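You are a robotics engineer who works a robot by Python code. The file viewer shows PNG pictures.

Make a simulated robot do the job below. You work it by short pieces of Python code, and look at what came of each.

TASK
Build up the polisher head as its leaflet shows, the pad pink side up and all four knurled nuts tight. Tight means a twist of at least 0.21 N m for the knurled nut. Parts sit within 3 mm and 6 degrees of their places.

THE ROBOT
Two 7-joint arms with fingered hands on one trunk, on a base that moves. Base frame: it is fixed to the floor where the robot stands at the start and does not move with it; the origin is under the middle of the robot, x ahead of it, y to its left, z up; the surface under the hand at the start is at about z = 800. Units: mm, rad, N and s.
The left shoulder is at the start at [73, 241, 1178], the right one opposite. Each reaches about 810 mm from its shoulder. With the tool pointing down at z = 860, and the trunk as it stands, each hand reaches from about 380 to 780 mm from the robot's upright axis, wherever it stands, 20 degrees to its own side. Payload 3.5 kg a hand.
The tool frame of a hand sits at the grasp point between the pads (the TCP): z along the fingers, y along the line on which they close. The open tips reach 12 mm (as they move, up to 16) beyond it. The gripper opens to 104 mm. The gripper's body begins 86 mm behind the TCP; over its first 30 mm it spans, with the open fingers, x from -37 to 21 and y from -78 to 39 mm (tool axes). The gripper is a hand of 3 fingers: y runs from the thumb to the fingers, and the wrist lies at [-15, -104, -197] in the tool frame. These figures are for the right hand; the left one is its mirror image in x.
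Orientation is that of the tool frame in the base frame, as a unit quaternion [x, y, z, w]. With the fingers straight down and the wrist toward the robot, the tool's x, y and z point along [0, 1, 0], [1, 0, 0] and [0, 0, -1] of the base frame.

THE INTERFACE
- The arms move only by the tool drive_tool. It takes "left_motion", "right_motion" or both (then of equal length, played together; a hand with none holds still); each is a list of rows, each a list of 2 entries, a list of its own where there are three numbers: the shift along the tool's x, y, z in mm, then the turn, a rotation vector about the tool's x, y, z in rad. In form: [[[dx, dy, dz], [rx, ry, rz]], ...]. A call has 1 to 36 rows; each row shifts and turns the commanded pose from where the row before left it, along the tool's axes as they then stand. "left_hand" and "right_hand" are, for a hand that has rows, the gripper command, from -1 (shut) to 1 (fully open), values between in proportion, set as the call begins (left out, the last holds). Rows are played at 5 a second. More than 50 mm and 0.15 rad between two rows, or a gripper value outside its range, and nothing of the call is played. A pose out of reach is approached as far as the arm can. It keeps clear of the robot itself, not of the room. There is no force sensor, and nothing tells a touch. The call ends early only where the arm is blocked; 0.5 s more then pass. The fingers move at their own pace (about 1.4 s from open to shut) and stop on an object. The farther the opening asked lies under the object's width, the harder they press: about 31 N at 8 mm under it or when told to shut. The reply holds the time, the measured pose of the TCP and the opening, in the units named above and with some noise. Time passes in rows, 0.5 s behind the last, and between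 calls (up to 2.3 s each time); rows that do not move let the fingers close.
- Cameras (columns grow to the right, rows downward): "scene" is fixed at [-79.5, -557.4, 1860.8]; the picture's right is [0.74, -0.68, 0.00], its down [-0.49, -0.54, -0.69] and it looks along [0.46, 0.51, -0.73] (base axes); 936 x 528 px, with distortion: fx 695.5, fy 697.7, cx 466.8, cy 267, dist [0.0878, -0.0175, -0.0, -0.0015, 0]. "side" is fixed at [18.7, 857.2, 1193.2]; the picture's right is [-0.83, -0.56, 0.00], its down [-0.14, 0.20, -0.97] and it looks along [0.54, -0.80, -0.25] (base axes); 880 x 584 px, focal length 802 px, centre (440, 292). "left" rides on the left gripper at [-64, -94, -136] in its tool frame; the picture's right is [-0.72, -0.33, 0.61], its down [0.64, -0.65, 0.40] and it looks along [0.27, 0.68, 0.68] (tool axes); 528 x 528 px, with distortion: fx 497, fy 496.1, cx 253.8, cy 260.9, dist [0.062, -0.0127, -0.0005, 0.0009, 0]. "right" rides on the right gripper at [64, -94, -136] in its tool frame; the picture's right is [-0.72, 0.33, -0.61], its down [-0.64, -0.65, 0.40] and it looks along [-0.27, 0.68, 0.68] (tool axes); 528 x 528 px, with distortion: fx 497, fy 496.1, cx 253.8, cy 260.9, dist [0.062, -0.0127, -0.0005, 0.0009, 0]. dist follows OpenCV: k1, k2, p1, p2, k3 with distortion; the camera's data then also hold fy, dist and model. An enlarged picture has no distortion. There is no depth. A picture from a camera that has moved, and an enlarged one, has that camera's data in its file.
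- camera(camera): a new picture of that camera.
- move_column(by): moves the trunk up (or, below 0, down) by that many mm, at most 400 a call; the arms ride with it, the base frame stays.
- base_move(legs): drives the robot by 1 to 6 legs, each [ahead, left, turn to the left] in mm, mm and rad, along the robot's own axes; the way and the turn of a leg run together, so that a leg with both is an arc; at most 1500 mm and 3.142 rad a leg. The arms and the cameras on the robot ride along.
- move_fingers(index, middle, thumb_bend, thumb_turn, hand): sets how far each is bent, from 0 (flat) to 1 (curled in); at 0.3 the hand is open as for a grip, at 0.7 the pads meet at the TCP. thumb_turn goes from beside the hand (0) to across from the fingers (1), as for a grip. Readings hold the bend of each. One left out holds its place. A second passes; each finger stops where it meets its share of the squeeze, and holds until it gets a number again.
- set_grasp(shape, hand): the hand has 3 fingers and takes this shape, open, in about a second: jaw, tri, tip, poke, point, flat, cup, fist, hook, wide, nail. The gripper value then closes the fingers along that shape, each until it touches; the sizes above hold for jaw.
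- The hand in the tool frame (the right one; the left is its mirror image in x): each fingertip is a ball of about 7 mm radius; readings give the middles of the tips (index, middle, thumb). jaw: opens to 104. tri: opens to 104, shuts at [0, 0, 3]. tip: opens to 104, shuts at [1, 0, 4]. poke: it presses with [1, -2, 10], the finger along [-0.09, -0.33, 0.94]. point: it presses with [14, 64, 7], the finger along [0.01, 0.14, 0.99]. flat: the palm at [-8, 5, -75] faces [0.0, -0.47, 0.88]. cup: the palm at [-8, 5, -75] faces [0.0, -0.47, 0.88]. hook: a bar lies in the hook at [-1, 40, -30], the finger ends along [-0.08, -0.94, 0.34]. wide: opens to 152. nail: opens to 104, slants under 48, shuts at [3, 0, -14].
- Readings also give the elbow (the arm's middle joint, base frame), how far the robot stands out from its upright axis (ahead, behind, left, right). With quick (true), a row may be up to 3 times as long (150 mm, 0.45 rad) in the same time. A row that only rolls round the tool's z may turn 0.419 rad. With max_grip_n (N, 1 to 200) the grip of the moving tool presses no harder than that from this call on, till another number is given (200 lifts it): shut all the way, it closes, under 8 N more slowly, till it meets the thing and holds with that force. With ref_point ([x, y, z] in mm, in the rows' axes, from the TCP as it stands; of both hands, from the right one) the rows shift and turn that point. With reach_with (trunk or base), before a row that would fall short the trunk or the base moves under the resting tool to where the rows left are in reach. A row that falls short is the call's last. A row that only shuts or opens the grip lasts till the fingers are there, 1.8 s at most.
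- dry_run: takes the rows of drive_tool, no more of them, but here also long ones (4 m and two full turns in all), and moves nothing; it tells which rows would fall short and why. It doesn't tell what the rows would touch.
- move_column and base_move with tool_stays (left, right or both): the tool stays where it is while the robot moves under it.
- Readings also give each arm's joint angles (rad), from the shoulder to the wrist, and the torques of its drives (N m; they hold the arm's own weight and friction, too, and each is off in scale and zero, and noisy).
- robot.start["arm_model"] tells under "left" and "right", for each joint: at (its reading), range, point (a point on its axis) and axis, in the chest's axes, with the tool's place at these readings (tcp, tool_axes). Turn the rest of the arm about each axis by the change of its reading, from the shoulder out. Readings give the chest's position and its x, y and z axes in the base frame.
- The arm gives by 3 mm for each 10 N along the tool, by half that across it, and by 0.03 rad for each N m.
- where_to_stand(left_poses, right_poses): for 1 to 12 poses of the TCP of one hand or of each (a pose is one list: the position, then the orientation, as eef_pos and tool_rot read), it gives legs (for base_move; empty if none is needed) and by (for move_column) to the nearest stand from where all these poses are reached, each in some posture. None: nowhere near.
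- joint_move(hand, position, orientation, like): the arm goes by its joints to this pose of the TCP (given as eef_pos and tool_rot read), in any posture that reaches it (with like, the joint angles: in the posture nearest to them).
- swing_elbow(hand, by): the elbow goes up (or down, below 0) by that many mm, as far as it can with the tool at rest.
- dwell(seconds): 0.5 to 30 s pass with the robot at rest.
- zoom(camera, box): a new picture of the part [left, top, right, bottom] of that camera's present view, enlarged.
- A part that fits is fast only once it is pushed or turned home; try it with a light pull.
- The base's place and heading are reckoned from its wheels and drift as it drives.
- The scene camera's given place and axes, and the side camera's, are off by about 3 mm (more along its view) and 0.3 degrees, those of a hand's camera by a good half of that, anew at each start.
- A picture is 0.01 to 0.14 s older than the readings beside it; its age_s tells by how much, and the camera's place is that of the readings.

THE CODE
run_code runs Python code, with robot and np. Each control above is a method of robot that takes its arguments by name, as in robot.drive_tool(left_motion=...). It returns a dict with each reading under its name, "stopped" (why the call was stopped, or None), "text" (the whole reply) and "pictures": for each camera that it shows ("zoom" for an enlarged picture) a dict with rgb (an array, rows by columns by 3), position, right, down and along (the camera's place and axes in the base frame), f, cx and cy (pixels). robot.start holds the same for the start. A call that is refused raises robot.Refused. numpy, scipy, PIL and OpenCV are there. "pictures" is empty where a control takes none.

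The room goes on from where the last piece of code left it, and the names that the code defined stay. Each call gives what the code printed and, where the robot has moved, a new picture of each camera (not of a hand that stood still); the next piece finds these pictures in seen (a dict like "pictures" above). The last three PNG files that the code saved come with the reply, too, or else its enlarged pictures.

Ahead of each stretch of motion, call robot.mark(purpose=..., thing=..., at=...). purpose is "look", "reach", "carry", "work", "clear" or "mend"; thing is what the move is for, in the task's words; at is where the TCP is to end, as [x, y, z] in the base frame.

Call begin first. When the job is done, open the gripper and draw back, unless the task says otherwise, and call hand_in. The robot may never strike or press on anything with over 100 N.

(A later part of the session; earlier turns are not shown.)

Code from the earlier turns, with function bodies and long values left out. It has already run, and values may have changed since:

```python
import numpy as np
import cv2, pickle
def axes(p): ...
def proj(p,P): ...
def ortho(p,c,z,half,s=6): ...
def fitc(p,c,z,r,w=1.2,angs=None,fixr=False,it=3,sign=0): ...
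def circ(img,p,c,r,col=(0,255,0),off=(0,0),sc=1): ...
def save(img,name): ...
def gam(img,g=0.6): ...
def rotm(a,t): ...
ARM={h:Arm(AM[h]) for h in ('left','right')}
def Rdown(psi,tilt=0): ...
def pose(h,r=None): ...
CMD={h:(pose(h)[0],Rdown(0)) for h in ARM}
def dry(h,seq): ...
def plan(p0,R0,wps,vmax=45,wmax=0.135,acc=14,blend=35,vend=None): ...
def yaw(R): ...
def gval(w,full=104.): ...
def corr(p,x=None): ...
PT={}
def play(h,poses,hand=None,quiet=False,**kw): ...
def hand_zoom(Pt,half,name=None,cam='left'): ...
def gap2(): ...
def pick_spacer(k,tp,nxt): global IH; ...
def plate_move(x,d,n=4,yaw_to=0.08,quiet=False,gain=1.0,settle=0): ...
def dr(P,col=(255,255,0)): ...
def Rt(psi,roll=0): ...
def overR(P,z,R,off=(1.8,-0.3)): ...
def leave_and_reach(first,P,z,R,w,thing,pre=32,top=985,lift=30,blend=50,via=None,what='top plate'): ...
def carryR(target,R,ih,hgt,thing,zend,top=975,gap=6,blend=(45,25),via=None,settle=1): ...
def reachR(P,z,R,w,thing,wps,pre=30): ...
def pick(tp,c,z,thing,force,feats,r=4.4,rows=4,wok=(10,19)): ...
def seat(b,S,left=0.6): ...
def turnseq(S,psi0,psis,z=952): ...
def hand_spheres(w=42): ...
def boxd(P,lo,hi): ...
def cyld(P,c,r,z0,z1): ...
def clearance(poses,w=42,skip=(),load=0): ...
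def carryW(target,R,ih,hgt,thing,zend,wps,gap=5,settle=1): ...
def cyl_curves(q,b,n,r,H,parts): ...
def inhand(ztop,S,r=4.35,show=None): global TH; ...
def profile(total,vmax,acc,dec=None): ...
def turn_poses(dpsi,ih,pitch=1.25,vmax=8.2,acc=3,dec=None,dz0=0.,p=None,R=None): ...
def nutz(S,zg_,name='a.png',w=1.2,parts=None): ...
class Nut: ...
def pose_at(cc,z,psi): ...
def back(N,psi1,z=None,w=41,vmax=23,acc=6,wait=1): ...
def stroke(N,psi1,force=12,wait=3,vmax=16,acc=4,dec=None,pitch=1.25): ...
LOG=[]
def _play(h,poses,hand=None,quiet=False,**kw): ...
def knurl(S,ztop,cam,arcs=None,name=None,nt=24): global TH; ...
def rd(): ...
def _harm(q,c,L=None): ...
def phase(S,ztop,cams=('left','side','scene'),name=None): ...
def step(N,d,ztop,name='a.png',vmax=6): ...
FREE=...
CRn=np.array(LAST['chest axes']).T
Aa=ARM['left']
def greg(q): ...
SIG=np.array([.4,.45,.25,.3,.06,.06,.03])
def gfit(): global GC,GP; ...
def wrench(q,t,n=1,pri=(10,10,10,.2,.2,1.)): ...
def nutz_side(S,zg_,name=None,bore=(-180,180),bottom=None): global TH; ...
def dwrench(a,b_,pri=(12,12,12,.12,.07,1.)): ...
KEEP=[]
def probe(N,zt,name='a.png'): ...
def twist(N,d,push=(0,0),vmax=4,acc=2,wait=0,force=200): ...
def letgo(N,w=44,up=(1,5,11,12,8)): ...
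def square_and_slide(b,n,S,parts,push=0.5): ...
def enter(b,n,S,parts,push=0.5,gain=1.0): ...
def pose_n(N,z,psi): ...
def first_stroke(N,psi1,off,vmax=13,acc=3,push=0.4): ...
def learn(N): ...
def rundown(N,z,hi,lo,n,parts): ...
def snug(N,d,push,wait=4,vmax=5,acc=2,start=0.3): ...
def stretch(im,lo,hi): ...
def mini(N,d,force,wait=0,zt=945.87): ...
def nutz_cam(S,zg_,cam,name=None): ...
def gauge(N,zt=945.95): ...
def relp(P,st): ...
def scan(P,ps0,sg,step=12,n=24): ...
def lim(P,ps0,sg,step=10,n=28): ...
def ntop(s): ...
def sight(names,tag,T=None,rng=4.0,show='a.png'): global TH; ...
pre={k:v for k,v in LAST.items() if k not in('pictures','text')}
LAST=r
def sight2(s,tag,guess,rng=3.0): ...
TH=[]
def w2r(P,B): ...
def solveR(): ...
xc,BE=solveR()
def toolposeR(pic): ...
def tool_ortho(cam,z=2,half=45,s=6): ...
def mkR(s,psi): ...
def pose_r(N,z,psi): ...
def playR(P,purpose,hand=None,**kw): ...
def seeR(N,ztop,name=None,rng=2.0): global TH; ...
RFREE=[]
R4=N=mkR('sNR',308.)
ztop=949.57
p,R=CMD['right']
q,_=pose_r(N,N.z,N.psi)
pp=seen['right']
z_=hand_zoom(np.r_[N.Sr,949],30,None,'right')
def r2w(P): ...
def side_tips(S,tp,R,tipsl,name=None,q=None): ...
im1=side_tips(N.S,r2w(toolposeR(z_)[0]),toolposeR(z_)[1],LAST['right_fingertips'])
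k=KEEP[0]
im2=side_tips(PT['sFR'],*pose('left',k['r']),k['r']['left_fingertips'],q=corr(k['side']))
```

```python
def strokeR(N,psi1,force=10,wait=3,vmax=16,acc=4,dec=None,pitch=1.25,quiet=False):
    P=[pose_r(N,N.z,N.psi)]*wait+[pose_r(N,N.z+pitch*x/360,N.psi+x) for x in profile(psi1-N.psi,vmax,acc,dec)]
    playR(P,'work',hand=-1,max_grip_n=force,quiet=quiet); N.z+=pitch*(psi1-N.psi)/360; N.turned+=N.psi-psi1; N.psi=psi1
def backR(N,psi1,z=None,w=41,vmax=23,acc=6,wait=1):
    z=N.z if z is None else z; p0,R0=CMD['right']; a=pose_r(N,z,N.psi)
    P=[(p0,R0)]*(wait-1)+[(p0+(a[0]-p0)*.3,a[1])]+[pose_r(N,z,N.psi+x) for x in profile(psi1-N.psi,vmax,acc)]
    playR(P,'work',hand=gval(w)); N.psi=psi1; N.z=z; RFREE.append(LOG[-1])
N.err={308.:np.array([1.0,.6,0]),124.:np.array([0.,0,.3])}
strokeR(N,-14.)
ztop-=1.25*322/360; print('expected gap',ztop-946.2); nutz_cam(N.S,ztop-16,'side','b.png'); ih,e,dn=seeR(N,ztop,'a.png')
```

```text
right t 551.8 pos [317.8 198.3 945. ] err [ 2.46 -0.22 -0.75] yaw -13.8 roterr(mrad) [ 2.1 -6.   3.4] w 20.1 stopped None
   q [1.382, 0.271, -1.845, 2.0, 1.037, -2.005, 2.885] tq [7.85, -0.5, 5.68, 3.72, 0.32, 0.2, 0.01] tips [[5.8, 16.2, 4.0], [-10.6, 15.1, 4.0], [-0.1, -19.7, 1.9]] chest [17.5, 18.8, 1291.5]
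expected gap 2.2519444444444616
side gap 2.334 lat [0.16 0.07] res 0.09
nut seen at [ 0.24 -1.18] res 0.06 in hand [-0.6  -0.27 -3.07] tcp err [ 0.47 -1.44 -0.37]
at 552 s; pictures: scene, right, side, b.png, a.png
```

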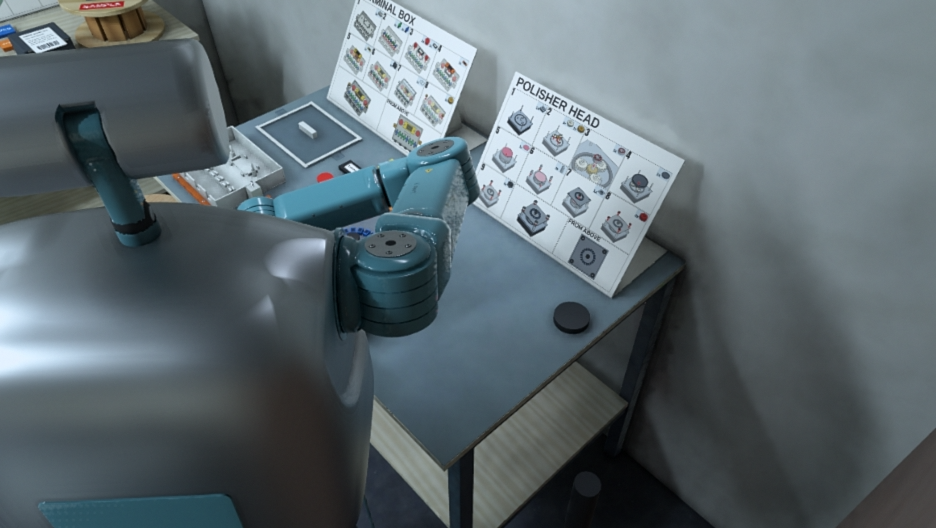

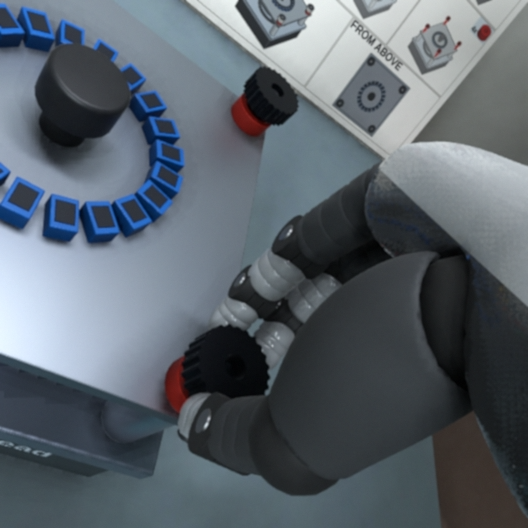

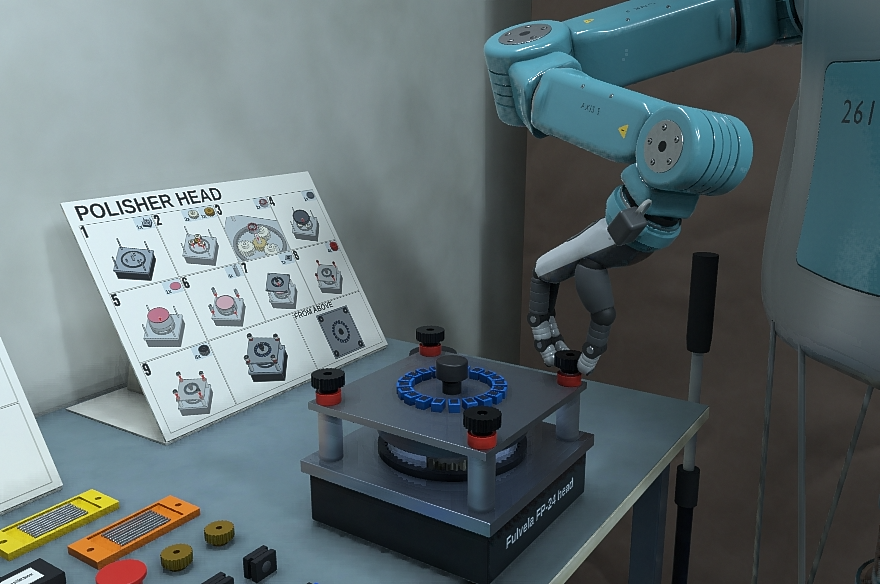

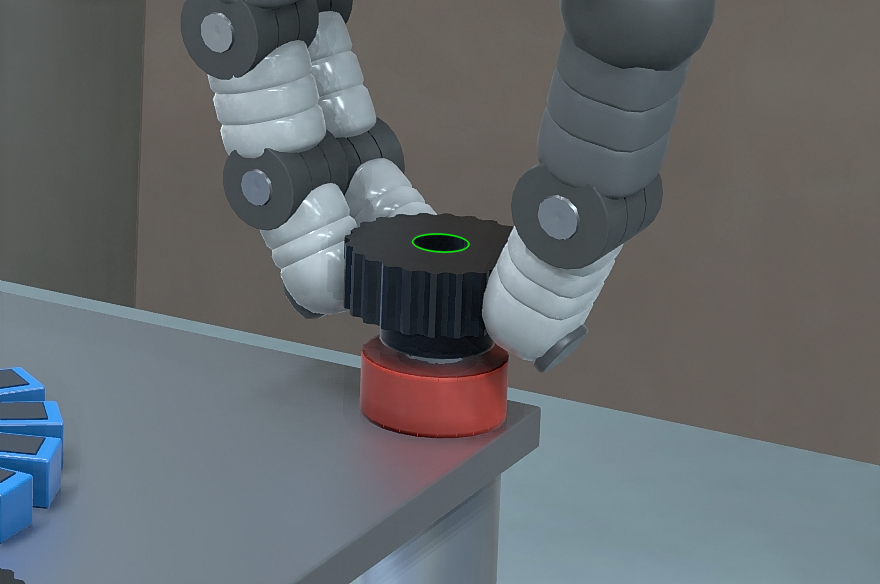

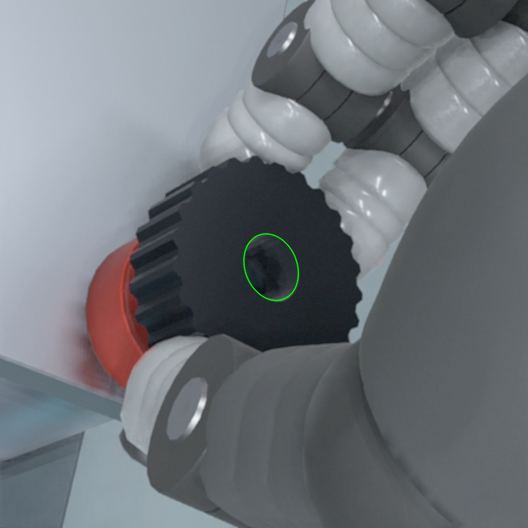

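```python
ztop=946.2+2.334; N.err[-14.]=np.array([.6,-.3,-.4])
for k in range(2):
    backR(N,310.,z=ztop-2.3); seeR(N,ztop)
    strokeR(N,-16.,force=12,wait=4)
    ze=ztop-1.25*326/360; zb=nutz_cam(N.S,ze-16,'side','ab'[k]+'.png'); print('turned',(ztop-16-zb)/1.25*360); ztop=zb+16; seeR(N,ztop); assert abs(ztop-ze)<0.3
```

```text
right t 558.1 pos [315.7 197.2 944.9] err [ 0.94 -0.46 -1.33] yaw -49.8 roterr(mrad) [-3.8 -1.4  4.2] w 41.2 stopped None
   q [1.651, 0.105, -2.093, 1.731, 1.635, -1.691, -2.939] tq [10.13, 0.25, 6.44, 0.88, 0.07, -0.6, 0.06] tips [[5.6, 27.2, 4.1], [-11.9, 27.6, 3.5], [0.4, -28.5, 2.2]] chest [15.1, 18.6, 1293.5]
nut seen at [ 0.06 -1.67] res 0.07 in hand [-0.18  0.4  -3.84] tcp err [ 0.32 -1.18 -1.54]
right t 565.3 pos [315.9 196.3 944.6] err [ 1.14 -2.51 -0.9 ] yaw -15.9 roterr(mrad) [-3.2 -2.4  1.1] w 21.3 stopped None
   q [1.363, 0.265, -1.826, 1.977, 1.045, -2.023, 2.899] tq [9.09, 0.06, 7.18, 2.2, -1.15, -0.43, 0.12] tips [[6.9, 16.3, 3.7], [-11.3, 14.0, 3.3], [-1.3, -18.9, 0.9]] chest [17.0, 19.6, 1292.6]
side gap 1.231 lat [0.16 0.07] res 0.1
turned 317.59425721954904
nut seen at [-0.34  1.32] res 0.05 in hand [ 0.69 -0.4  -4.6 ] tcp err [ 0.25 -0.54 -2.67]
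right t 571.5 pos [316.4 196.3 944.1] err [ 1.64 -1.36 -1.03] yaw -49.5 roterr(mrad) [-5.  -3.9  8.6] w 42.1 stopped None
   q [1.642, 0.106, -2.091, 1.731, 1.625, -1.695, -2.939] tq [10.33, 0.42, 5.74, 1.54, -0.08, -0.57, 0.03] tips [[5.9, 26.3, 3.9], [-10.8, 26.8, 3.7], [0.3, -28.7, 1.9]] chest [15.4, 19.7, 1293.2]
nut seen at [ 0.53 -1.18] res 0.08 in hand [-0.78 -0.04 -3.65] tcp err [ 1.55 -0.65 -1.35]
right t 578.2 pos [316.2 196.7 942.6] err [ 1.44 -2.11 -1.8 ] yaw -15.8 roterr(mrad) [ 2.  -6.   2.7] w 17.3 stopped None
   q [1.367, 0.267, -1.838, 1.977, 1.04, -2.011, 2.904] tq [9.1, 0.28, 5.98, 1.47, -1.22, 0.04, 0.17] tips [[5.0, 15.8, 5.5], [-11.4, 14.2, 4.2], [-1.1, -21.0, 3.2]] chest [15.7, 17.9, 1293.0]
side gap 0.134 lat [0.15 0.07] res 0.12
turned 316.11614190152613
nut seen at [ 0.37 -0.97] res 0.07 in hand [-0.4  -0.37 -3.95] tcp err [ 1.24 -1.75 -2.01]
at 578 s; pictures: scene, side, a.png, b.png
```

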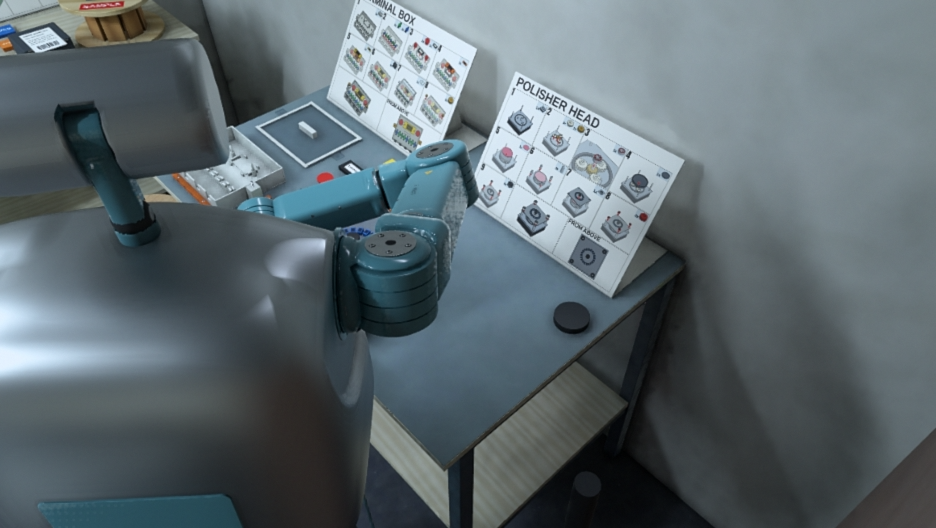

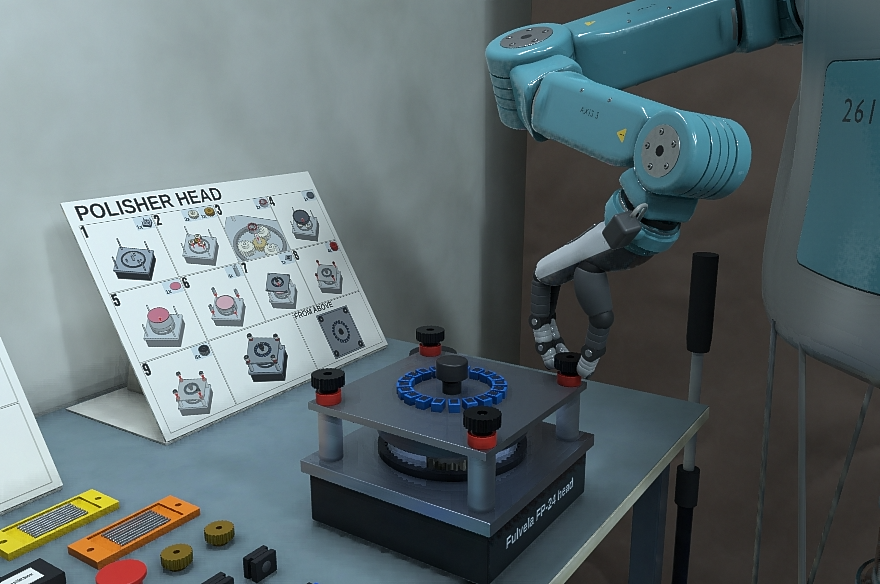

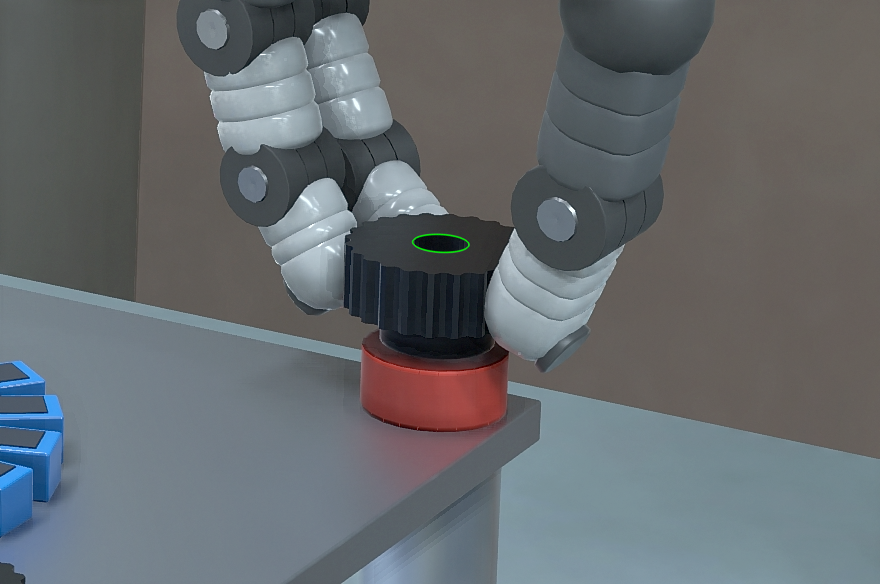

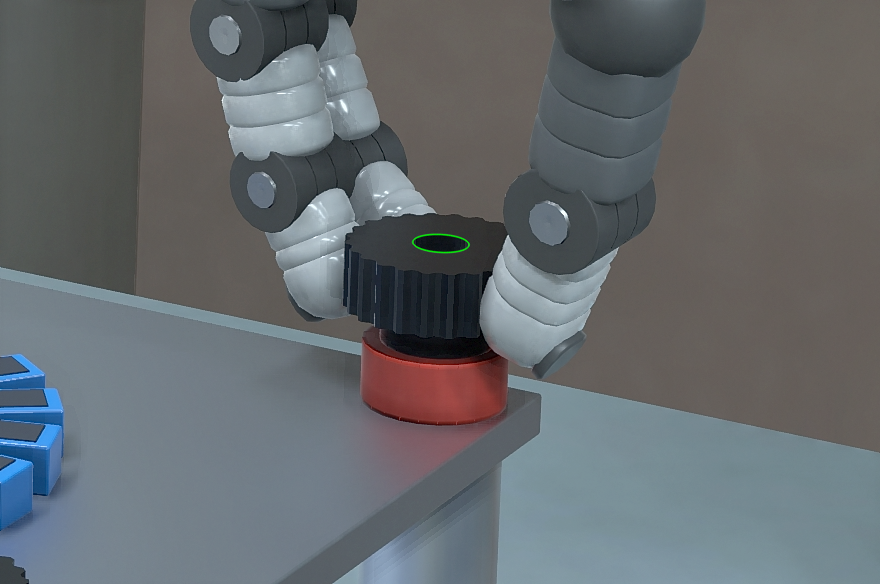

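```python
N.err={308.:np.array([.8,.3,-.6]),124.:np.array([0.,0,0]),-14.:np.array([.6,-.8,-.8])}
backR(N,178.,z=946.0-2.4); ih,e,dn=seeR(N,ztop,'a.png'); print(nutz_cam(N.S,ztop-16,'side'),phase(N.S,ztop,cams=('side',)))
```

```text
right t 583.3 pos [317.  196.1 941.4] err [ 2.12 -0.75 -2.38] yaw 178.4 roterr(mrad) [-1.4 -1.4  6.6] w 40.1 stopped None
   q [1.59, 0.627, -2.023, 1.726, 2.182, -0.932, -1.513] tq [10.21, 0.09, 6.8, 2.13, 0.42, 0.1, 0.06] tips [[6.3, 27.5, 3.7], [-11.6, 27.6, 3.6], [0.5, -27.8, 2.3]] chest [15.6, 18.2, 1295.1]
nut seen at [ 0.03 -0.75] res 0.03 in hand [-0.95  0.8  -6.05] tcp err [ 1.09 -0.85 -3.49]
side gap 0.119 lat [0.14 0.06] res 0.11
930.3189310779602 {'side': (8.6, 0.152)}
at 583 s; pictures: scene, right, side, a.png
```

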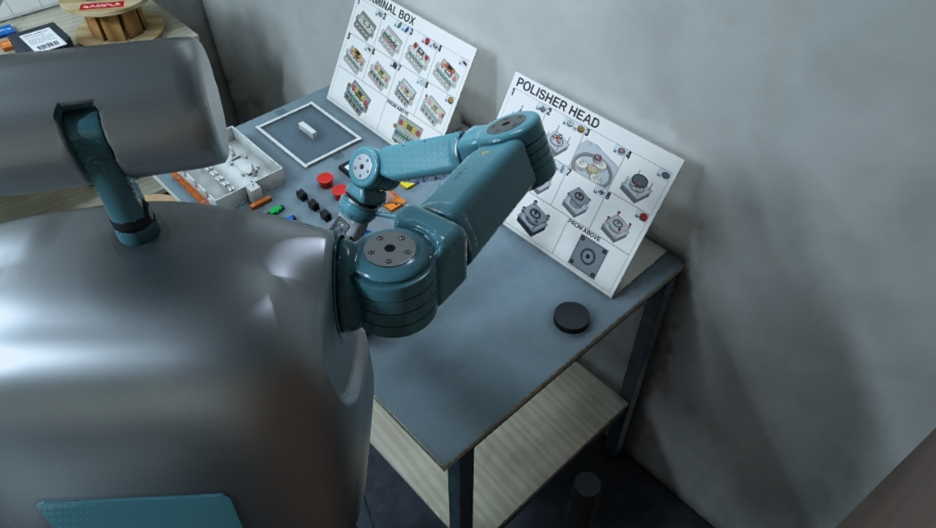

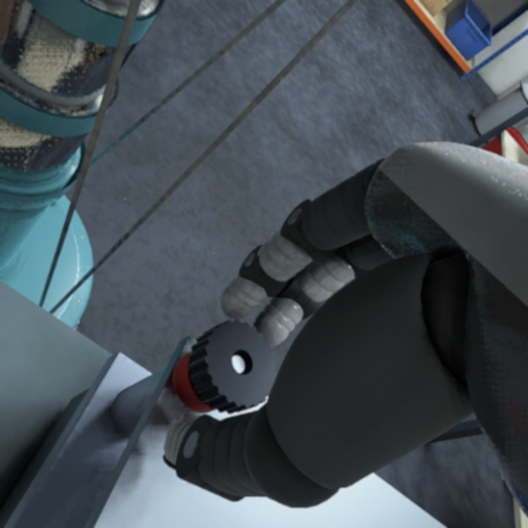

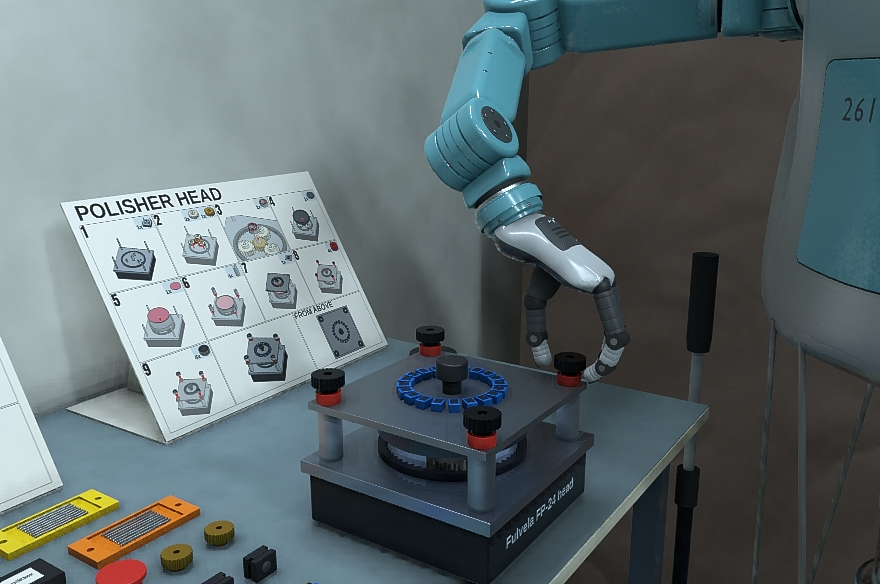

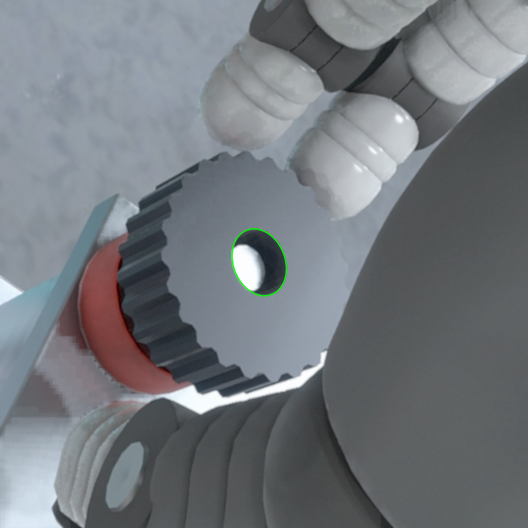

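```python
p,R=pose('right'); z_=hand_zoom(np.r_[N.Sr,949],30,None,'right'); pc,Rc=toolposeR(z_); print(p,pc)
save(side_tips(N.S,r2w((p+pc)/2),R,LAST['right_fingertips']),'a.png')
```

```text
[317.  196.1 941.4] [315.97 196.01 940.29]
at 583 s; pictures: a.png
```

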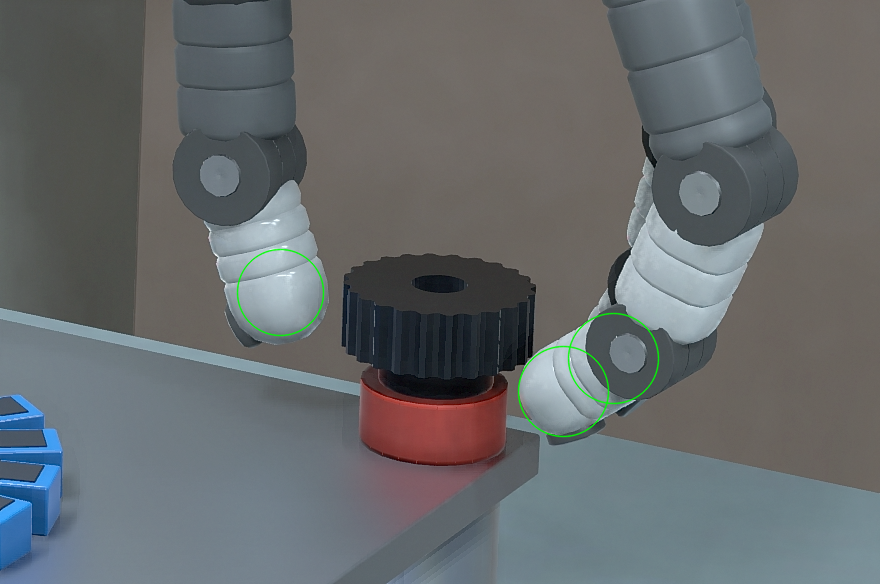

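```python
N.err={178.:np.array([1.1,-.2,-2.8]),90.:np.array([.8,-.4,-2.0]),-14.:np.array([.9,-.9,-1.6])}
strokeR(N,68.,force=17,wait=4,vmax=10,acc=3,pitch=0.8)
RK=[]
def gaugeR(N,zt=945.95,name='b.png'):
    z=nutz_cam(N.S,zt-16,'side'); o=phase(N.S,z+16,cams=('side',)); print('psi',N.psi,o,LAST['right_fingertips'],LAST['right_joint torques']); ih,e,dn=seeR(N,z+16,rng=3)
    hand_zoom(np.r_[N.S[:2],942],24,name,'side'); RK.append(dict(s=N.name,psi=N.psi,gap=z-930.2,ph=o,r=LOG[-1],ih=ih)); return z-930.2
gaugeR(N)
```

```text
right t 587.4 pos [310.8 197.6 945.8] err [-2.78 -0.95  0.53] yaw 68.7 roterr(mrad) [ 5.9 -1.1 11.9] w 10.5 stopped None
   q [1.208, 0.782, -1.754, 2.365, 0.356, -1.325, 1.426] tq [7.81, 4.93, 4.74, -1.98, -1.41, -2.4, -0.22] tips [[6.9, 7.3, 4.0], [-11.7, 14.1, 4.6], [-9.0, -15.4, 2.0]] chest [14.8, 19.0, 1292.1]
side gap -0.339 lat [-0.13 -0.06] res 0.35
psi 68.0 {'side': (9.2, 0.03)} [[6.9, 7.3, 4.0], [-11.7, 14.1, 4.6], [-9.0, -15.4, 2.0]] [7.81, 4.93, 4.74, -1.98, -1.41, -2.4, -0.22]
nut seen at [-0.55 -0.49] res 0.06 in hand [-5.07  0.98 -1.17] tcp err [-4.07 -0.36 -0.58]
at 587 s; pictures: scene, right, side, b.png
```

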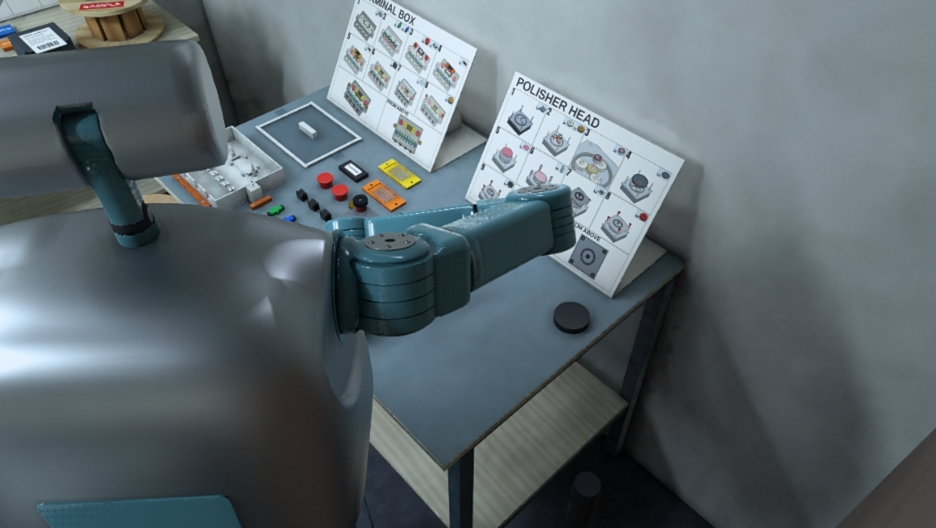

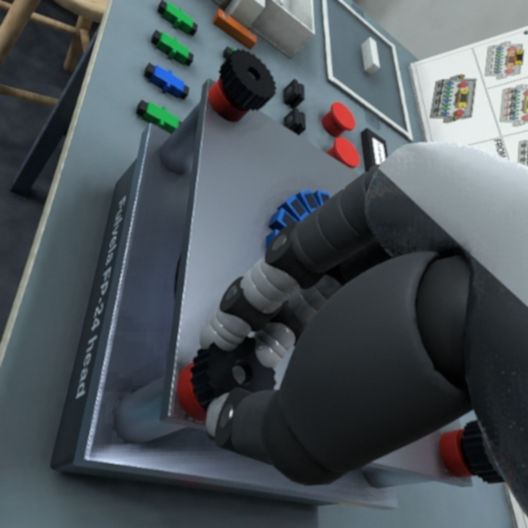

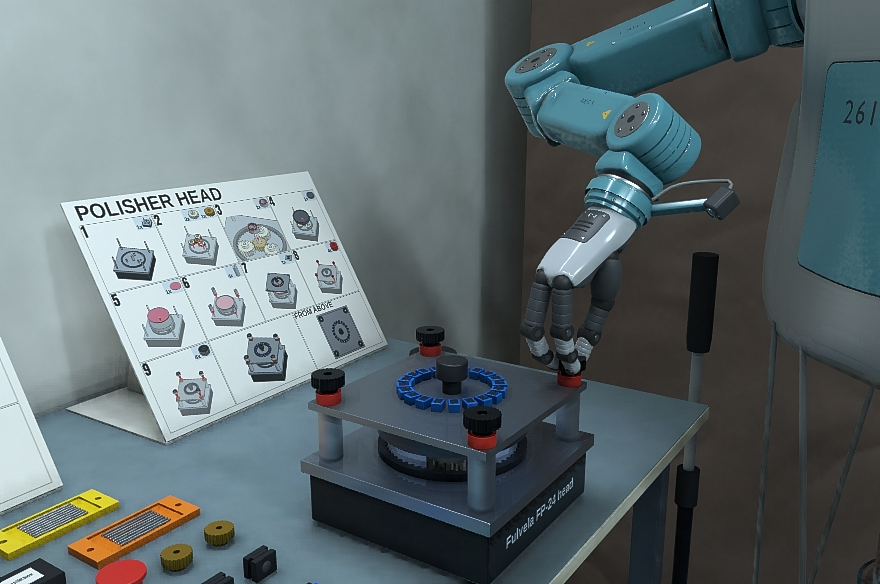

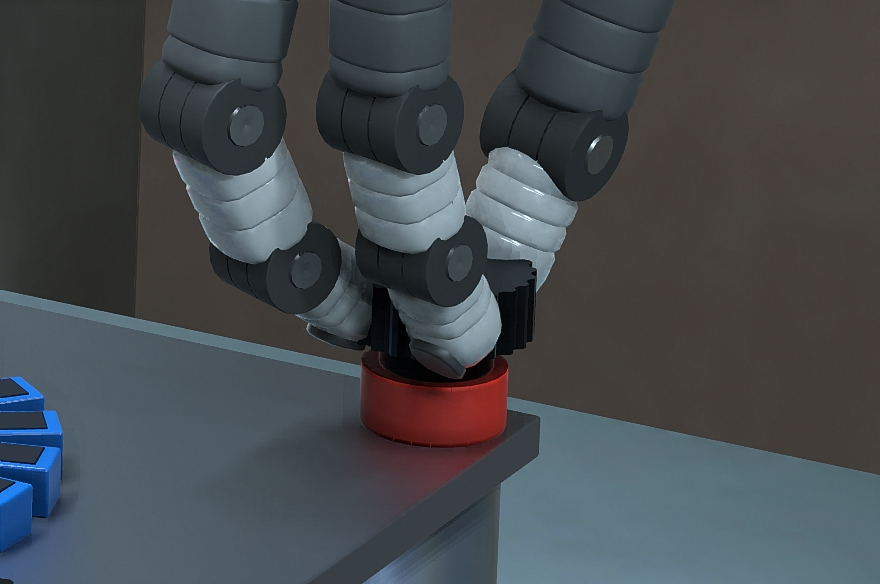

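```python
def phaseR(N,zt,name=None):
    q=corr(hand_zoom(np.r_[N.Sr,zt-2],24,None,'right')); best=None; c=np.r_[N.Sr,zt]
    for dx in np.arange(-2,2.1,1.0):
        for dy in np.arange(-2,2.1,1.0):
            cc,rr,res=fitc(q,c+[dx,dy,0],zt,4.35,w=0.9,fixr=True,it=2)
            if best is None or res<best[1]: best=(cc,res)
    c=best[0]; g=np.arange(-.4,.41,.1); C=[c+[a,b_,0] for a in g for b_ in g]; c=C[int(np.argmax([abs(_harm(q,x)) for x in C]))]; z=_harm(q,c)
    if name: save(gam(ortho(q,c,zt,20,10),.55),name)
    return round(float((np.degrees(np.angle(z))/24-np.degrees(BE[2]))%15),1),round(float(abs(z)),3)
print(phaseR(N,946.0,'a.png'),phase(N.S,946.0,cams=('side',),name='b.png'))
print(SIG,CRn.round(3),len(FREE),len(RFREE))
Ar=ARM['right']; q=np.array(LAST['right_joint angles'])
pl,Rl,AXl,Pl=Aa.fk(q,True); pr,Rr,AXr,Pr=Ar.fk(q,True); print(pl,pr); print(Rl.round(2),Rr.round(2)); print((AXl@Rl).round(2),(AXr@Rr).round(2)); print(((Pr-pr)@Rr).round(0))
for r_ in RFREE: print(r_['right_joint torques'],(np.array(r_['right_joint torques'])-greg(np.array(r_['right_joint angles']))@GP).round(2))
```

```text
(6.2, 0.095) {'side': (8.5, 0.023)}
[0.4  0.45 0.25 0.3  0.06 0.06 0.03] [[ 1.    0.    0.07]
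 [ 0.    1.    0.  ]
 [-0.07 -0.    1.  ]] 30 4
[ 352.37  107.55 -322.2 ] [ 352.4  -107.56 -322.17]
[[ 0.33  0.94  0.08]
 [ 0.94 -0.33 -0.  ]
 [ 0.02  0.07 -1.  ]] [[-0.33  0.94  0.08]
 [ 0.94  0.33  0.  ]
 [-0.02  0.07 -1.  ]]
[[-0.94  0.33  0.  ]
 [ 0.14  0.4  -0.91]
 [-0.88 -0.37 -0.3 ]
 [-0.05 -0.55  0.84]
 [ 0.96 -0.26 -0.11]
 [-0.14 -0.79  0.6 ]
 [ 0.   -0.6  -0.8 ]] [[-0.94 -0.33 -0.  ]
 [ 0.14 -0.4   0.91]
 [-0.88  0.37  0.3 ]
 [-0.05  0.55 -0.84]
 [ 0.96  0.26  0.11]
 [-0.14  0.79 -0.6 ]
 [ 0.    0.6   0.8 ]]
[[  40. -311. -346.]
 [ -23. -333. -347.]
 [-103. -300. -320.]
 [-274. -199. -243.]
 [-197. -153. -218.]
 [ -15. -104. -197.]
 [ -15.  -71. -153.]]
[9.38, 0.38, 6.15, 1.33, -0.09, -0.45, 0.07] [-3.56  0.93  3.93  1.29 -0.22 -0.02 -0.02]
[10.13, 0.25, 6.44, 0.88, 0.07, -0.6, 0.06] [-2.83  0.68  4.39  0.97 -0.05 -0.17 -0.03]
[10.33, 0.42, 5.74, 1.54, -0.08, -0.57, 0.03] [-2.61  0.87  3.68  1.6  -0.2  -0.14 -0.06]
[10.21, 0.09, 6.8, 2.13, 0.42, 0.1, 0.06] [-2.26  0.44  3.95  1.74 -0.17 -0.03 -0.03]
at 587 s; pictures: a.png, b.png
```

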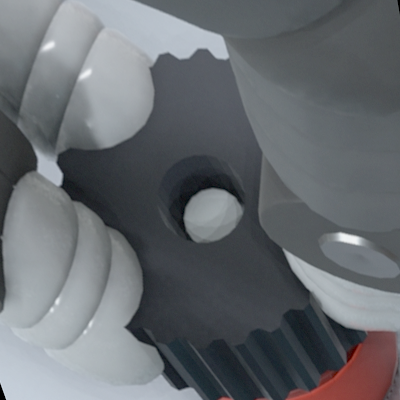

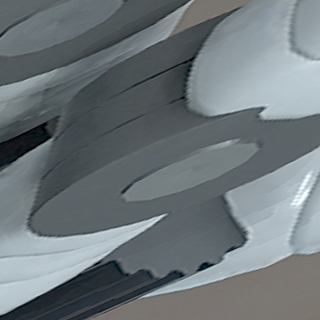

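```python
def resR(r_): return np.array(r_['right_joint torques'])-greg(np.array(r_['right_joint angles']))@GP
extra=[r_ for r_ in LOG if r_.get('clock') in (544.6,)]+[pre]
allR=RFREE+extra; print(np.array([resR(r_) for r_ in allR]).round(2)); ZR=np.mean([resR(r_) for r_ in allR],0); print(ZR.round(2))
for k in LOG[-8:]: print(k['clock'],k['hand'],k['right_gripper_width'],(resR(k)-ZR).round(2))
def wrenchR(r_,c=(-2,0,3.5),pri=(15,15,15,.12,.07,1.),zero=None):
    q=np.array(r_['right_joint angles']); r=resR(r_)-(ZR if zero is None else zero); p,Rt_,AX,Pn=Ar.fk(q,True); cc=p+Rt_@np.array(c)
    J=np.hstack([np.cross(AX,(cc-Pn)/1000)@Rt_,AX@Rt_]); W=np.diag(1/((SIG*[1.2,1.2,1.4,1.4,1.8,1.6,1.2])**2+(0.05*r)**2))
    C=np.linalg.inv(J.T@W@J+np.diag(1/np.array(pri)**2)); w=C@J.T@W@r
    print('   on the nut: F',w[:3].round(1),'M',w[3:].round(2),'+-',round(np.sqrt(C[5,5]),2),'res',(J@w-r).round(2)); return w
wrenchR(LAST,(-5,1,3.5))
for k in LOG[-8:-1]: wrenchR(k)
```

```text
[[-3.56  0.93  3.93  1.29 -0.22 -0.02 -0.02]
 [-2.83  0.68  4.39  0.97 -0.05 -0.17 -0.03]
 [-2.61  0.87  3.68  1.6  -0.2  -0.14 -0.06]
 [-2.26  0.44  3.95  1.74 -0.17 -0.03 -0.03]
 [-3.53  0.87  3.64  1.04 -0.3  -0.03 -0.11]
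 [-1.49  0.26  3.88  2.52 -0.18 -0.13 -0.01]]
[-2.71  0.68  3.91  1.53 -0.19 -0.08 -0.05]
545.8 None 40.2 [-0.84  0.25  0.02 -0.24 -0.03  0.07  0.02]
551.8 -1 20.1 [-1.3  -0.46 -0.51  1.35  0.72  0.69 -0.04]
558.1 -0.21153846153846156 41.2 [-0.12  0.01  0.48 -0.56  0.14 -0.08  0.01]
565.3 -1 21.3 [-0.05  0.15  0.97 -0.2  -0.77  0.07  0.07]
571.5 -0.21153846153846156 42.1 [ 0.1   0.2  -0.23  0.07 -0.01 -0.05 -0.02]
578.2 -1 17.3 [-0.05  0.35 -0.22 -0.93 -0.84  0.54  0.12]
583.3 -0.21153846153846156 40.1 [ 0.45 -0.24  0.04  0.21  0.01  0.06  0.01]
587.4 -1 10.5 [ 0.9   3.45 -1.42 -5.36 -0.56 -2.57 -0.27]
   on the nut: F [-10.    4.7   7.5] M [-0.   -0.03  0.15] +- 0.06 res [-0.52  1.37  0.36  0.03  0.01  0.18 -0.  ]
   on the nut: F [0.1 0.1 1.2] M [-0.01 -0.    0.04] +- 0.06 res [ 0.5  -0.15 -0.28  0.16  0.02  0.03  0.  ]
   on the nut: F [-2.4 -3.1  1.7] M [0.03 0.01 0.11] +- 0.06 res [-0.45 -0.49  0.21 -0.51  0.   -0.04 -0.  ]
   on the nut: F [-0.3 -0.3 -1.2] M [-0.02 -0.02  0.05] +- 0.06 res [ 0.35 -0.09 -0.2   0.62 -0.02  0.02  0.01]
   on the nut: F [3.1 0.3 0.1] M [-0.02  0.01 -0.07] +- 0.06 res [ 1.05 -0.25 -0.4  -0.31  0.08  0.04 -0.  ]
   on the nut: F [0.1 0.4 0.2] M [ 0.01 -0.   -0.03] +- 0.06 res [-0.14 -0.09  0.06 -0.07 -0.01 -0.01  0.  ]
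   on the nut: F [4.4 0.9 4.9] M [-0.    0.01 -0.02] +- 0.06 res [ 0.09 -0.07  0.04 -0.22  0.02  0.   -0.  ]
   on the nut: F [-0.2  0.1 -0.4] M [0.03 0.   0.02] +- 0.06 res [-0.29  0.19  0.14 -0.21  0.02 -0.01 -0.  ]
at 587 s; pictures: none, as the robot has not moved
```

```python
import io,contextlib
KP={k['r']['clock']:k['ph'] for k in KEEP}
for r_ in LOG:
    if r_['clock']>462: break
    p,R=pose('left',r_)
    for s in ('sFR','sFL'):
        if np.linalg.norm(p[:2]-PT[s][:2])<15 and 938<p[2]<947 and r_['clock']>330:
            pc,Rc=r_['cmd']; S=np.r_[PT[s][:2],945.9]
            with contextlib.redirect_stdout(io.StringIO()): w=wrench(r_['left_joint angles'],r_['left_joint torques'],pri=(12,12,12,.12,.07,1.))
            print(r_['clock'],s,'psi %.0f'%yaw(Rc),'h',None if r_['hand'] is None else round(r_['hand'],1),'cmd',(Rc.T@(S-pc)).round(1),'act',(R.T@(S-p)).round(1),'tips',np.array(r_['left_fingertips'])[:,:2].round(0).ravel().astype(int),'F',w[:3].round(0),'Mz %.2f'%w[5],{k:v[0] for k,v in KP.get(r_['clock'],{}).items() if k!='ih'})
```

```text
331.0 sFR psi -165 h -1 cmd [-0.4  0.2 -1.2] act [2.1 0.1 0.3] tips [ -5  17  10  17  -2 -18] F [9. 1. 1.] Mz -0.05 {}
336.2 sFR psi 100 h -0.2 cmd [ 3.  -0.7 -1.3] act [2.1 1.  0. ] tips [ -6  28  11  27   0 -28] F [0. 0. 0.] Mz 0.02 {}
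342.7 sFR psi -165 h -1 cmd [-0.4  0.2 -2.1] act [ 1.6  0.4 -0.7] tips [ -7  16  11  16  -2 -18] F [8. 0. 1.] Mz 0.01 {}
347.9 sFR psi 70 h -0.2 cmd [ 2.4 -0.8 -2.1] act [ 0.9  1.5 -0.6] tips [ -7  28  10  27  -1 -28] F [ 0. -0. -0.] Mz -0.02 {}
351.4 sFR psi -5 h -1 cmd [ 2.3 -0.7 -2.2] act [ 4.5  0.9 -2.4] tips [ -8  15  12  17  -1 -16] F [-1.  2.  1.] Mz 0.11 {}
352.9 sFR psi -29 h -1 cmd [ 1.1 -0.6 -2.1] act [ 3.2  1.5 -1.5] tips [ -7  15  12  17  -1 -16] F [ 3.  1. -1.] Mz 0.03 {}
354.0 sFR psi -43 h -1 cmd [ 1.  -0.5 -2.1] act [ 2.4  2.4 -0.8] tips [ -7  15  12  17  -1 -16] F [ 3.  3. -0.] Mz 0.12 {}
355.2 sFR psi -55 h -1 cmd [ 0.6 -1.4 -2.1] act [ 3.3 -0.  -2. ] tips [ -8  14  10  18  -1 -16] F [6. 5. 2.] Mz -0.01 {}
356.9 sFR psi -80 h -1 cmd [ 1.8 -0.7 -2.2] act [ 4.   0.  -2.5] tips [ -8  14  10  17  -1 -16] F [3. 4. 2.] Mz 0.03 {}
358.5 sFR psi -108 h -1 cmd [ 2.1 -0.8 -2. ] act [ 1.9 -0.2 -1.3] tips [ -7  15  10  16  -4 -17] F [ 1.  2. -2.] Mz 0.13 {}
359.7 sFR psi -120 h -1 cmd [ 1.8 -0.9 -2. ] act [ 1.9 -0.2 -1.4] tips [ -7  15  10  16  -4 -17] F [ 3.  3. -1.] Mz 0.26 {}
361.2 sFR psi -145 h -1 cmd [ 1.3 -0.8 -2.1] act [ 3.8 -0.5 -2.1] tips [ -6  14  10  16  -4 -17] F [ 5.  2. -2.] Mz 0.25 {}
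363.1 sFR psi -180 h -1 cmd [ 0.2  0.  -2.1] act [ 5.2 -0.  -2.8] tips [ -8  12  14  17  -5 -16] F [10.  2. -1.] Mz 0.25 {}
364.4 sFR psi -180 h -0.2 cmd [ 0.2  0.  -2.1] act [-0.8 -1.5 -1.3] tips [ -6  28  12  28   0 -30] F [-0.  0.  0.] Mz 0.00 {}
367.9 sFR psi 25 h -0.2 cmd [ 1.6 -1.9 -2.8] act [ 1.6 -0.8 -2.4] tips [ -6  28  12  28   0 -30] F [ 0. -0.  0.] Mz -0.01 {}
371.3 sFR psi 12 h -1 cmd [ 1.5 -1.1 -2.5] act [ 1.7 -0.1 -1. ] tips [ -4  16  12  14  -5 -18] F [ 0. -1.  0.] Mz 0.19 {'left': 7.7, 'side': 6.8, 'scene': 6.7}
372.6 sFR psi 0 h -1 cmd [ 1.4 -1.  -2.5] act [ 2.5  0.6 -2.2] tips [ -9  13  12  16  -5 -15] F [ 4. -1. -1.] Mz 0.32 {'left': 6.7, 'side': 5.6, 'scene': 6.4}
373.8 sFR psi -12 h -1 cmd [ 1.2 -4.4 -2.6] act [10.9 -0.  -3.4] tips [ -6   5  10  18  -1 -15] F [13.  5. -1.] Mz 0.28 {'left': 4.4, 'side': 6.0, 'scene': 6.9}
391.0 sFL psi -160 h None cmd [ 4.1  0.2 -0.1] act [ 4.6 -0.3  1. ] tips [ -6  14  11  14  -1 -19] F [4. 0. 0.] Mz -0.05 {}
402.3 sFL psi -165 h -1 cmd [ 1.8  1.  -0.3] act [ 2.1 -0.6 -0.1] tips [ -6  16  11  17  -2 -18] F [ 4. -1.  0.] Mz 0.01 {}
407.7 sFL psi 132 h -0.2 cmd [ 2.5  0.2 -0.3] act [ 2.1  0.9 -0. ] tips [ -6  28  11  28  -1 -29] F [ 0.  0. -0.] Mz -0.05 {}
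414.1 sFL psi -165 h -1 cmd [ 1.8  1.  -1.2] act [ 0.8  0.9 -1.1] tips [ -7  18  11  16  -1 -18] F [ 1.  1. -1.] Mz 0.06 {}
419.4 sFL psi 132 h -0.2 cmd [ 2.3 -0.3 -1. ] act [ 1.  -1.1 -2.1] tips [ -6  27  11  27   0 -28] F [-0. -1. -1.] Mz 0.05 {}
424.9 sFL psi -165 h -1 cmd [ 1.8  1.  -2.3] act [ 2.5  0.5 -2. ] tips [ -6  18  11  18  -1 -17] F [6. 1. 2.] Mz -0.04 {}
430.6 sFL psi 138 h -0.2 cmd [ 2.7  0.4 -1.4] act [ 1.6  0.5 -1.9] tips [ -6  28  11  28   1 -29] F [-1.  0. -1.] Mz 0.10 {}
435.8 sFL psi 3 h -1 cmd [ 1.3 -0.9 -2.6] act [ 2.6  0.5 -4.9] tips [ -6  15  11  15  -4 -16] F [2. 2. 0.] Mz 0.27 {'left': 10.0, 'side': 10.1, 'scene': 12.2}
437.5 sFL psi -10 h -1 cmd [ 1.1 -0.8 -2.6] act [ 7.9 -6.2 -2. ] tips [-6  8  9  8 -8  7] F [ 10. -10.  -2.] Mz -0.08 {'left': 8.6, 'side': 7.6, 'scene': 6.8}
439.5 sFL psi 25 h -0.2 cmd [ 0.1 -1.1 -2. ] act [ 0.  -2.  -3.3] tips [ -6  28  11  30   0 -30] F [0. 0. 0.] Mz 0.03 {}
442.0 sFL psi 5 h -1 cmd [ 0.2  0.2 -1.2] act [ 0.1  0.4 -2.3] tips [ -6  16  11  16  -5 -18] F [-1.  1. -0.] Mz 0.15 {'left': 5.9, 'side': 6.9, 'scene': 8.3}
443.1 sFL psi -5 h -1 cmd [ 0.3  0.2 -1.3] act [ 7.3 -1.9 -1.8] tips [-2 11 13 12 -6 -9] F [ 8. -3. -2.] Mz -0.09 {'left': 9.7, 'side': 8.3, 'scene': 8.8}
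446.0 sFL psi 25 h -0.2 cmd [ 0.8 -0.1 -1.1] act [ 0.9  0.1 -2.3] tips [ -7  28  11  27   0 -27] F [ 0. -0.  0.] Mz -0.01 {}
449.6 sFL psi 4 h -1 cmd [-4.1 -0.1 -1.2] act [ 2.2 -1.9 -3.3] tips [  0  15  12  13  -7 -17] F [ 9. -4. -3.] Mz -0.02 {'left': 11.0, 'side': 11.2, 'scene': 0.1}
451.3 sFL psi 30 h -0.3 cmd [ 1.9 -0.4 -1. ] act [ 1.9 -0.7 -2.5] tips [ -5  27  12  26   0 -27] F [ 0. -0.  0.] Mz -0.03 {}
453.6 sFL psi 24 h -1 cmd [ 1.9 -0.1 -0.9] act [ 2.3 -0.9 -2.7] tips [ -6  16  11  17   0 -18] F [-1. -1. -0.] Mz 0.03 {'left': 11.3, 'side': 11.3}
454.5 sFL psi 18 h -1 cmd [ 1.9 -0.1 -0.9] act [ 1.7 -0.8 -2.7] tips [ -6  16  10  16  -3 -18] F [-1. -1. -0.] Mz 0.06 {'left': 11.2, 'side': 10.9}
455.6 sFL psi 12 h -1 cmd [ 2.  -0.1 -0.9] act [ 2.6  0.7 -1.5] tips [ -6  16  10  16  -3 -17] F [ 2. -2. -0.] Mz 0.19 {'left': 8.6, 'side': 8.5}
456.7 sFL psi 6 h -1 cmd [ 2.  -0.1 -0.9] act [ 5.6  0.9 -1.1] tips [ -7   9  10  14   2 -14] F [5. 2. 1.] Mz 0.03 {'left': 5.2, 'side': 5.2}
457.3 sFL psi 6 h None cmd [ 2.  -0.1 -0.9] act [ 6.1  1.1 -1.4] tips [ -7   9  10  14  -3 -12] F [ 6. -1. -1.] Mz 0.04 {}
460.2 sFL psi 30 h -0.3 cmd [ 1.9 -0.1 -0.9] act [ 2.   1.3 -1.9] tips [ -6  26  12  25   0 -27] F [ 0. -1. -0.] Mz 0.00 {}
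at 587 s; pictures: none, as the robot has not moved
```

```python
N.err={178.:np.array([1.1,-.2,-2.8]),90.:np.array([.8,-.4,-1.8]),-14.:np.array([.9,-.9,-1.6])}
loaded=LOG[-1]; backR(N,50.,z=946.0-3.6,wait=2,w=40,vmax=10,acc=5)
g=gaugeR(N,946.0); print(phaseR(N,946.0)); wrenchR(LAST)
wrenchR(loaded,(-5,1,3.5),zero=(resR(LAST)+ZR)/2)
```

```text
right t 589.8 pos [315.2 198.7 941.4] err [ 1.51 -0.15 -2.72] yaw 50.5 roterr(mrad) [-4.4 -0.5  8.5] w 40.4 stopped None
   q [1.124, 0.672, -1.686, 2.337, 0.339, -1.618, 1.667] tq [6.92, 1.74, 5.74, 4.87, -1.05, 0.18, -0.02] tips [[5.2, 27.3, 3.6], [-10.2, 26.6, 4.2], [-0.9, -28.2, 2.9]] chest [16.2, 19.2, 1291.5]
side gap -0.073 lat [0.14 0.06] res 0.1
psi 50.0 {'side': (5.1, 0.156)} [[5.2, 27.3, 3.6], [-10.2, 26.6, 4.2], [-0.9, -28.2, 2.9]] [6.92, 1.74, 5.74, 4.87, -1.05, 0.18, -0.02]
nut seen at [ 0.42 -0.83] res 0.08 in hand [-1.09  0.16 -4.42] tcp err [ 0.94 -1.39 -2.42]
(5.5, 0.206)
   on the nut: F [ 0.1 -1.4 -1.9] M [-0.1   0.02 -0.11] +- 0.06 res [ 0.25 -0.85  0.55 -0.67  0.13 -0.02 -0.01]
   on the nut: F [-10.    5.4   8.3] M [ 0.05 -0.03  0.2 ] +- 0.06 res [-0.63  1.68  0.11  0.42 -0.06  0.21  0.  ]
at 590 s; pictures: scene, right, side, b.png
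```

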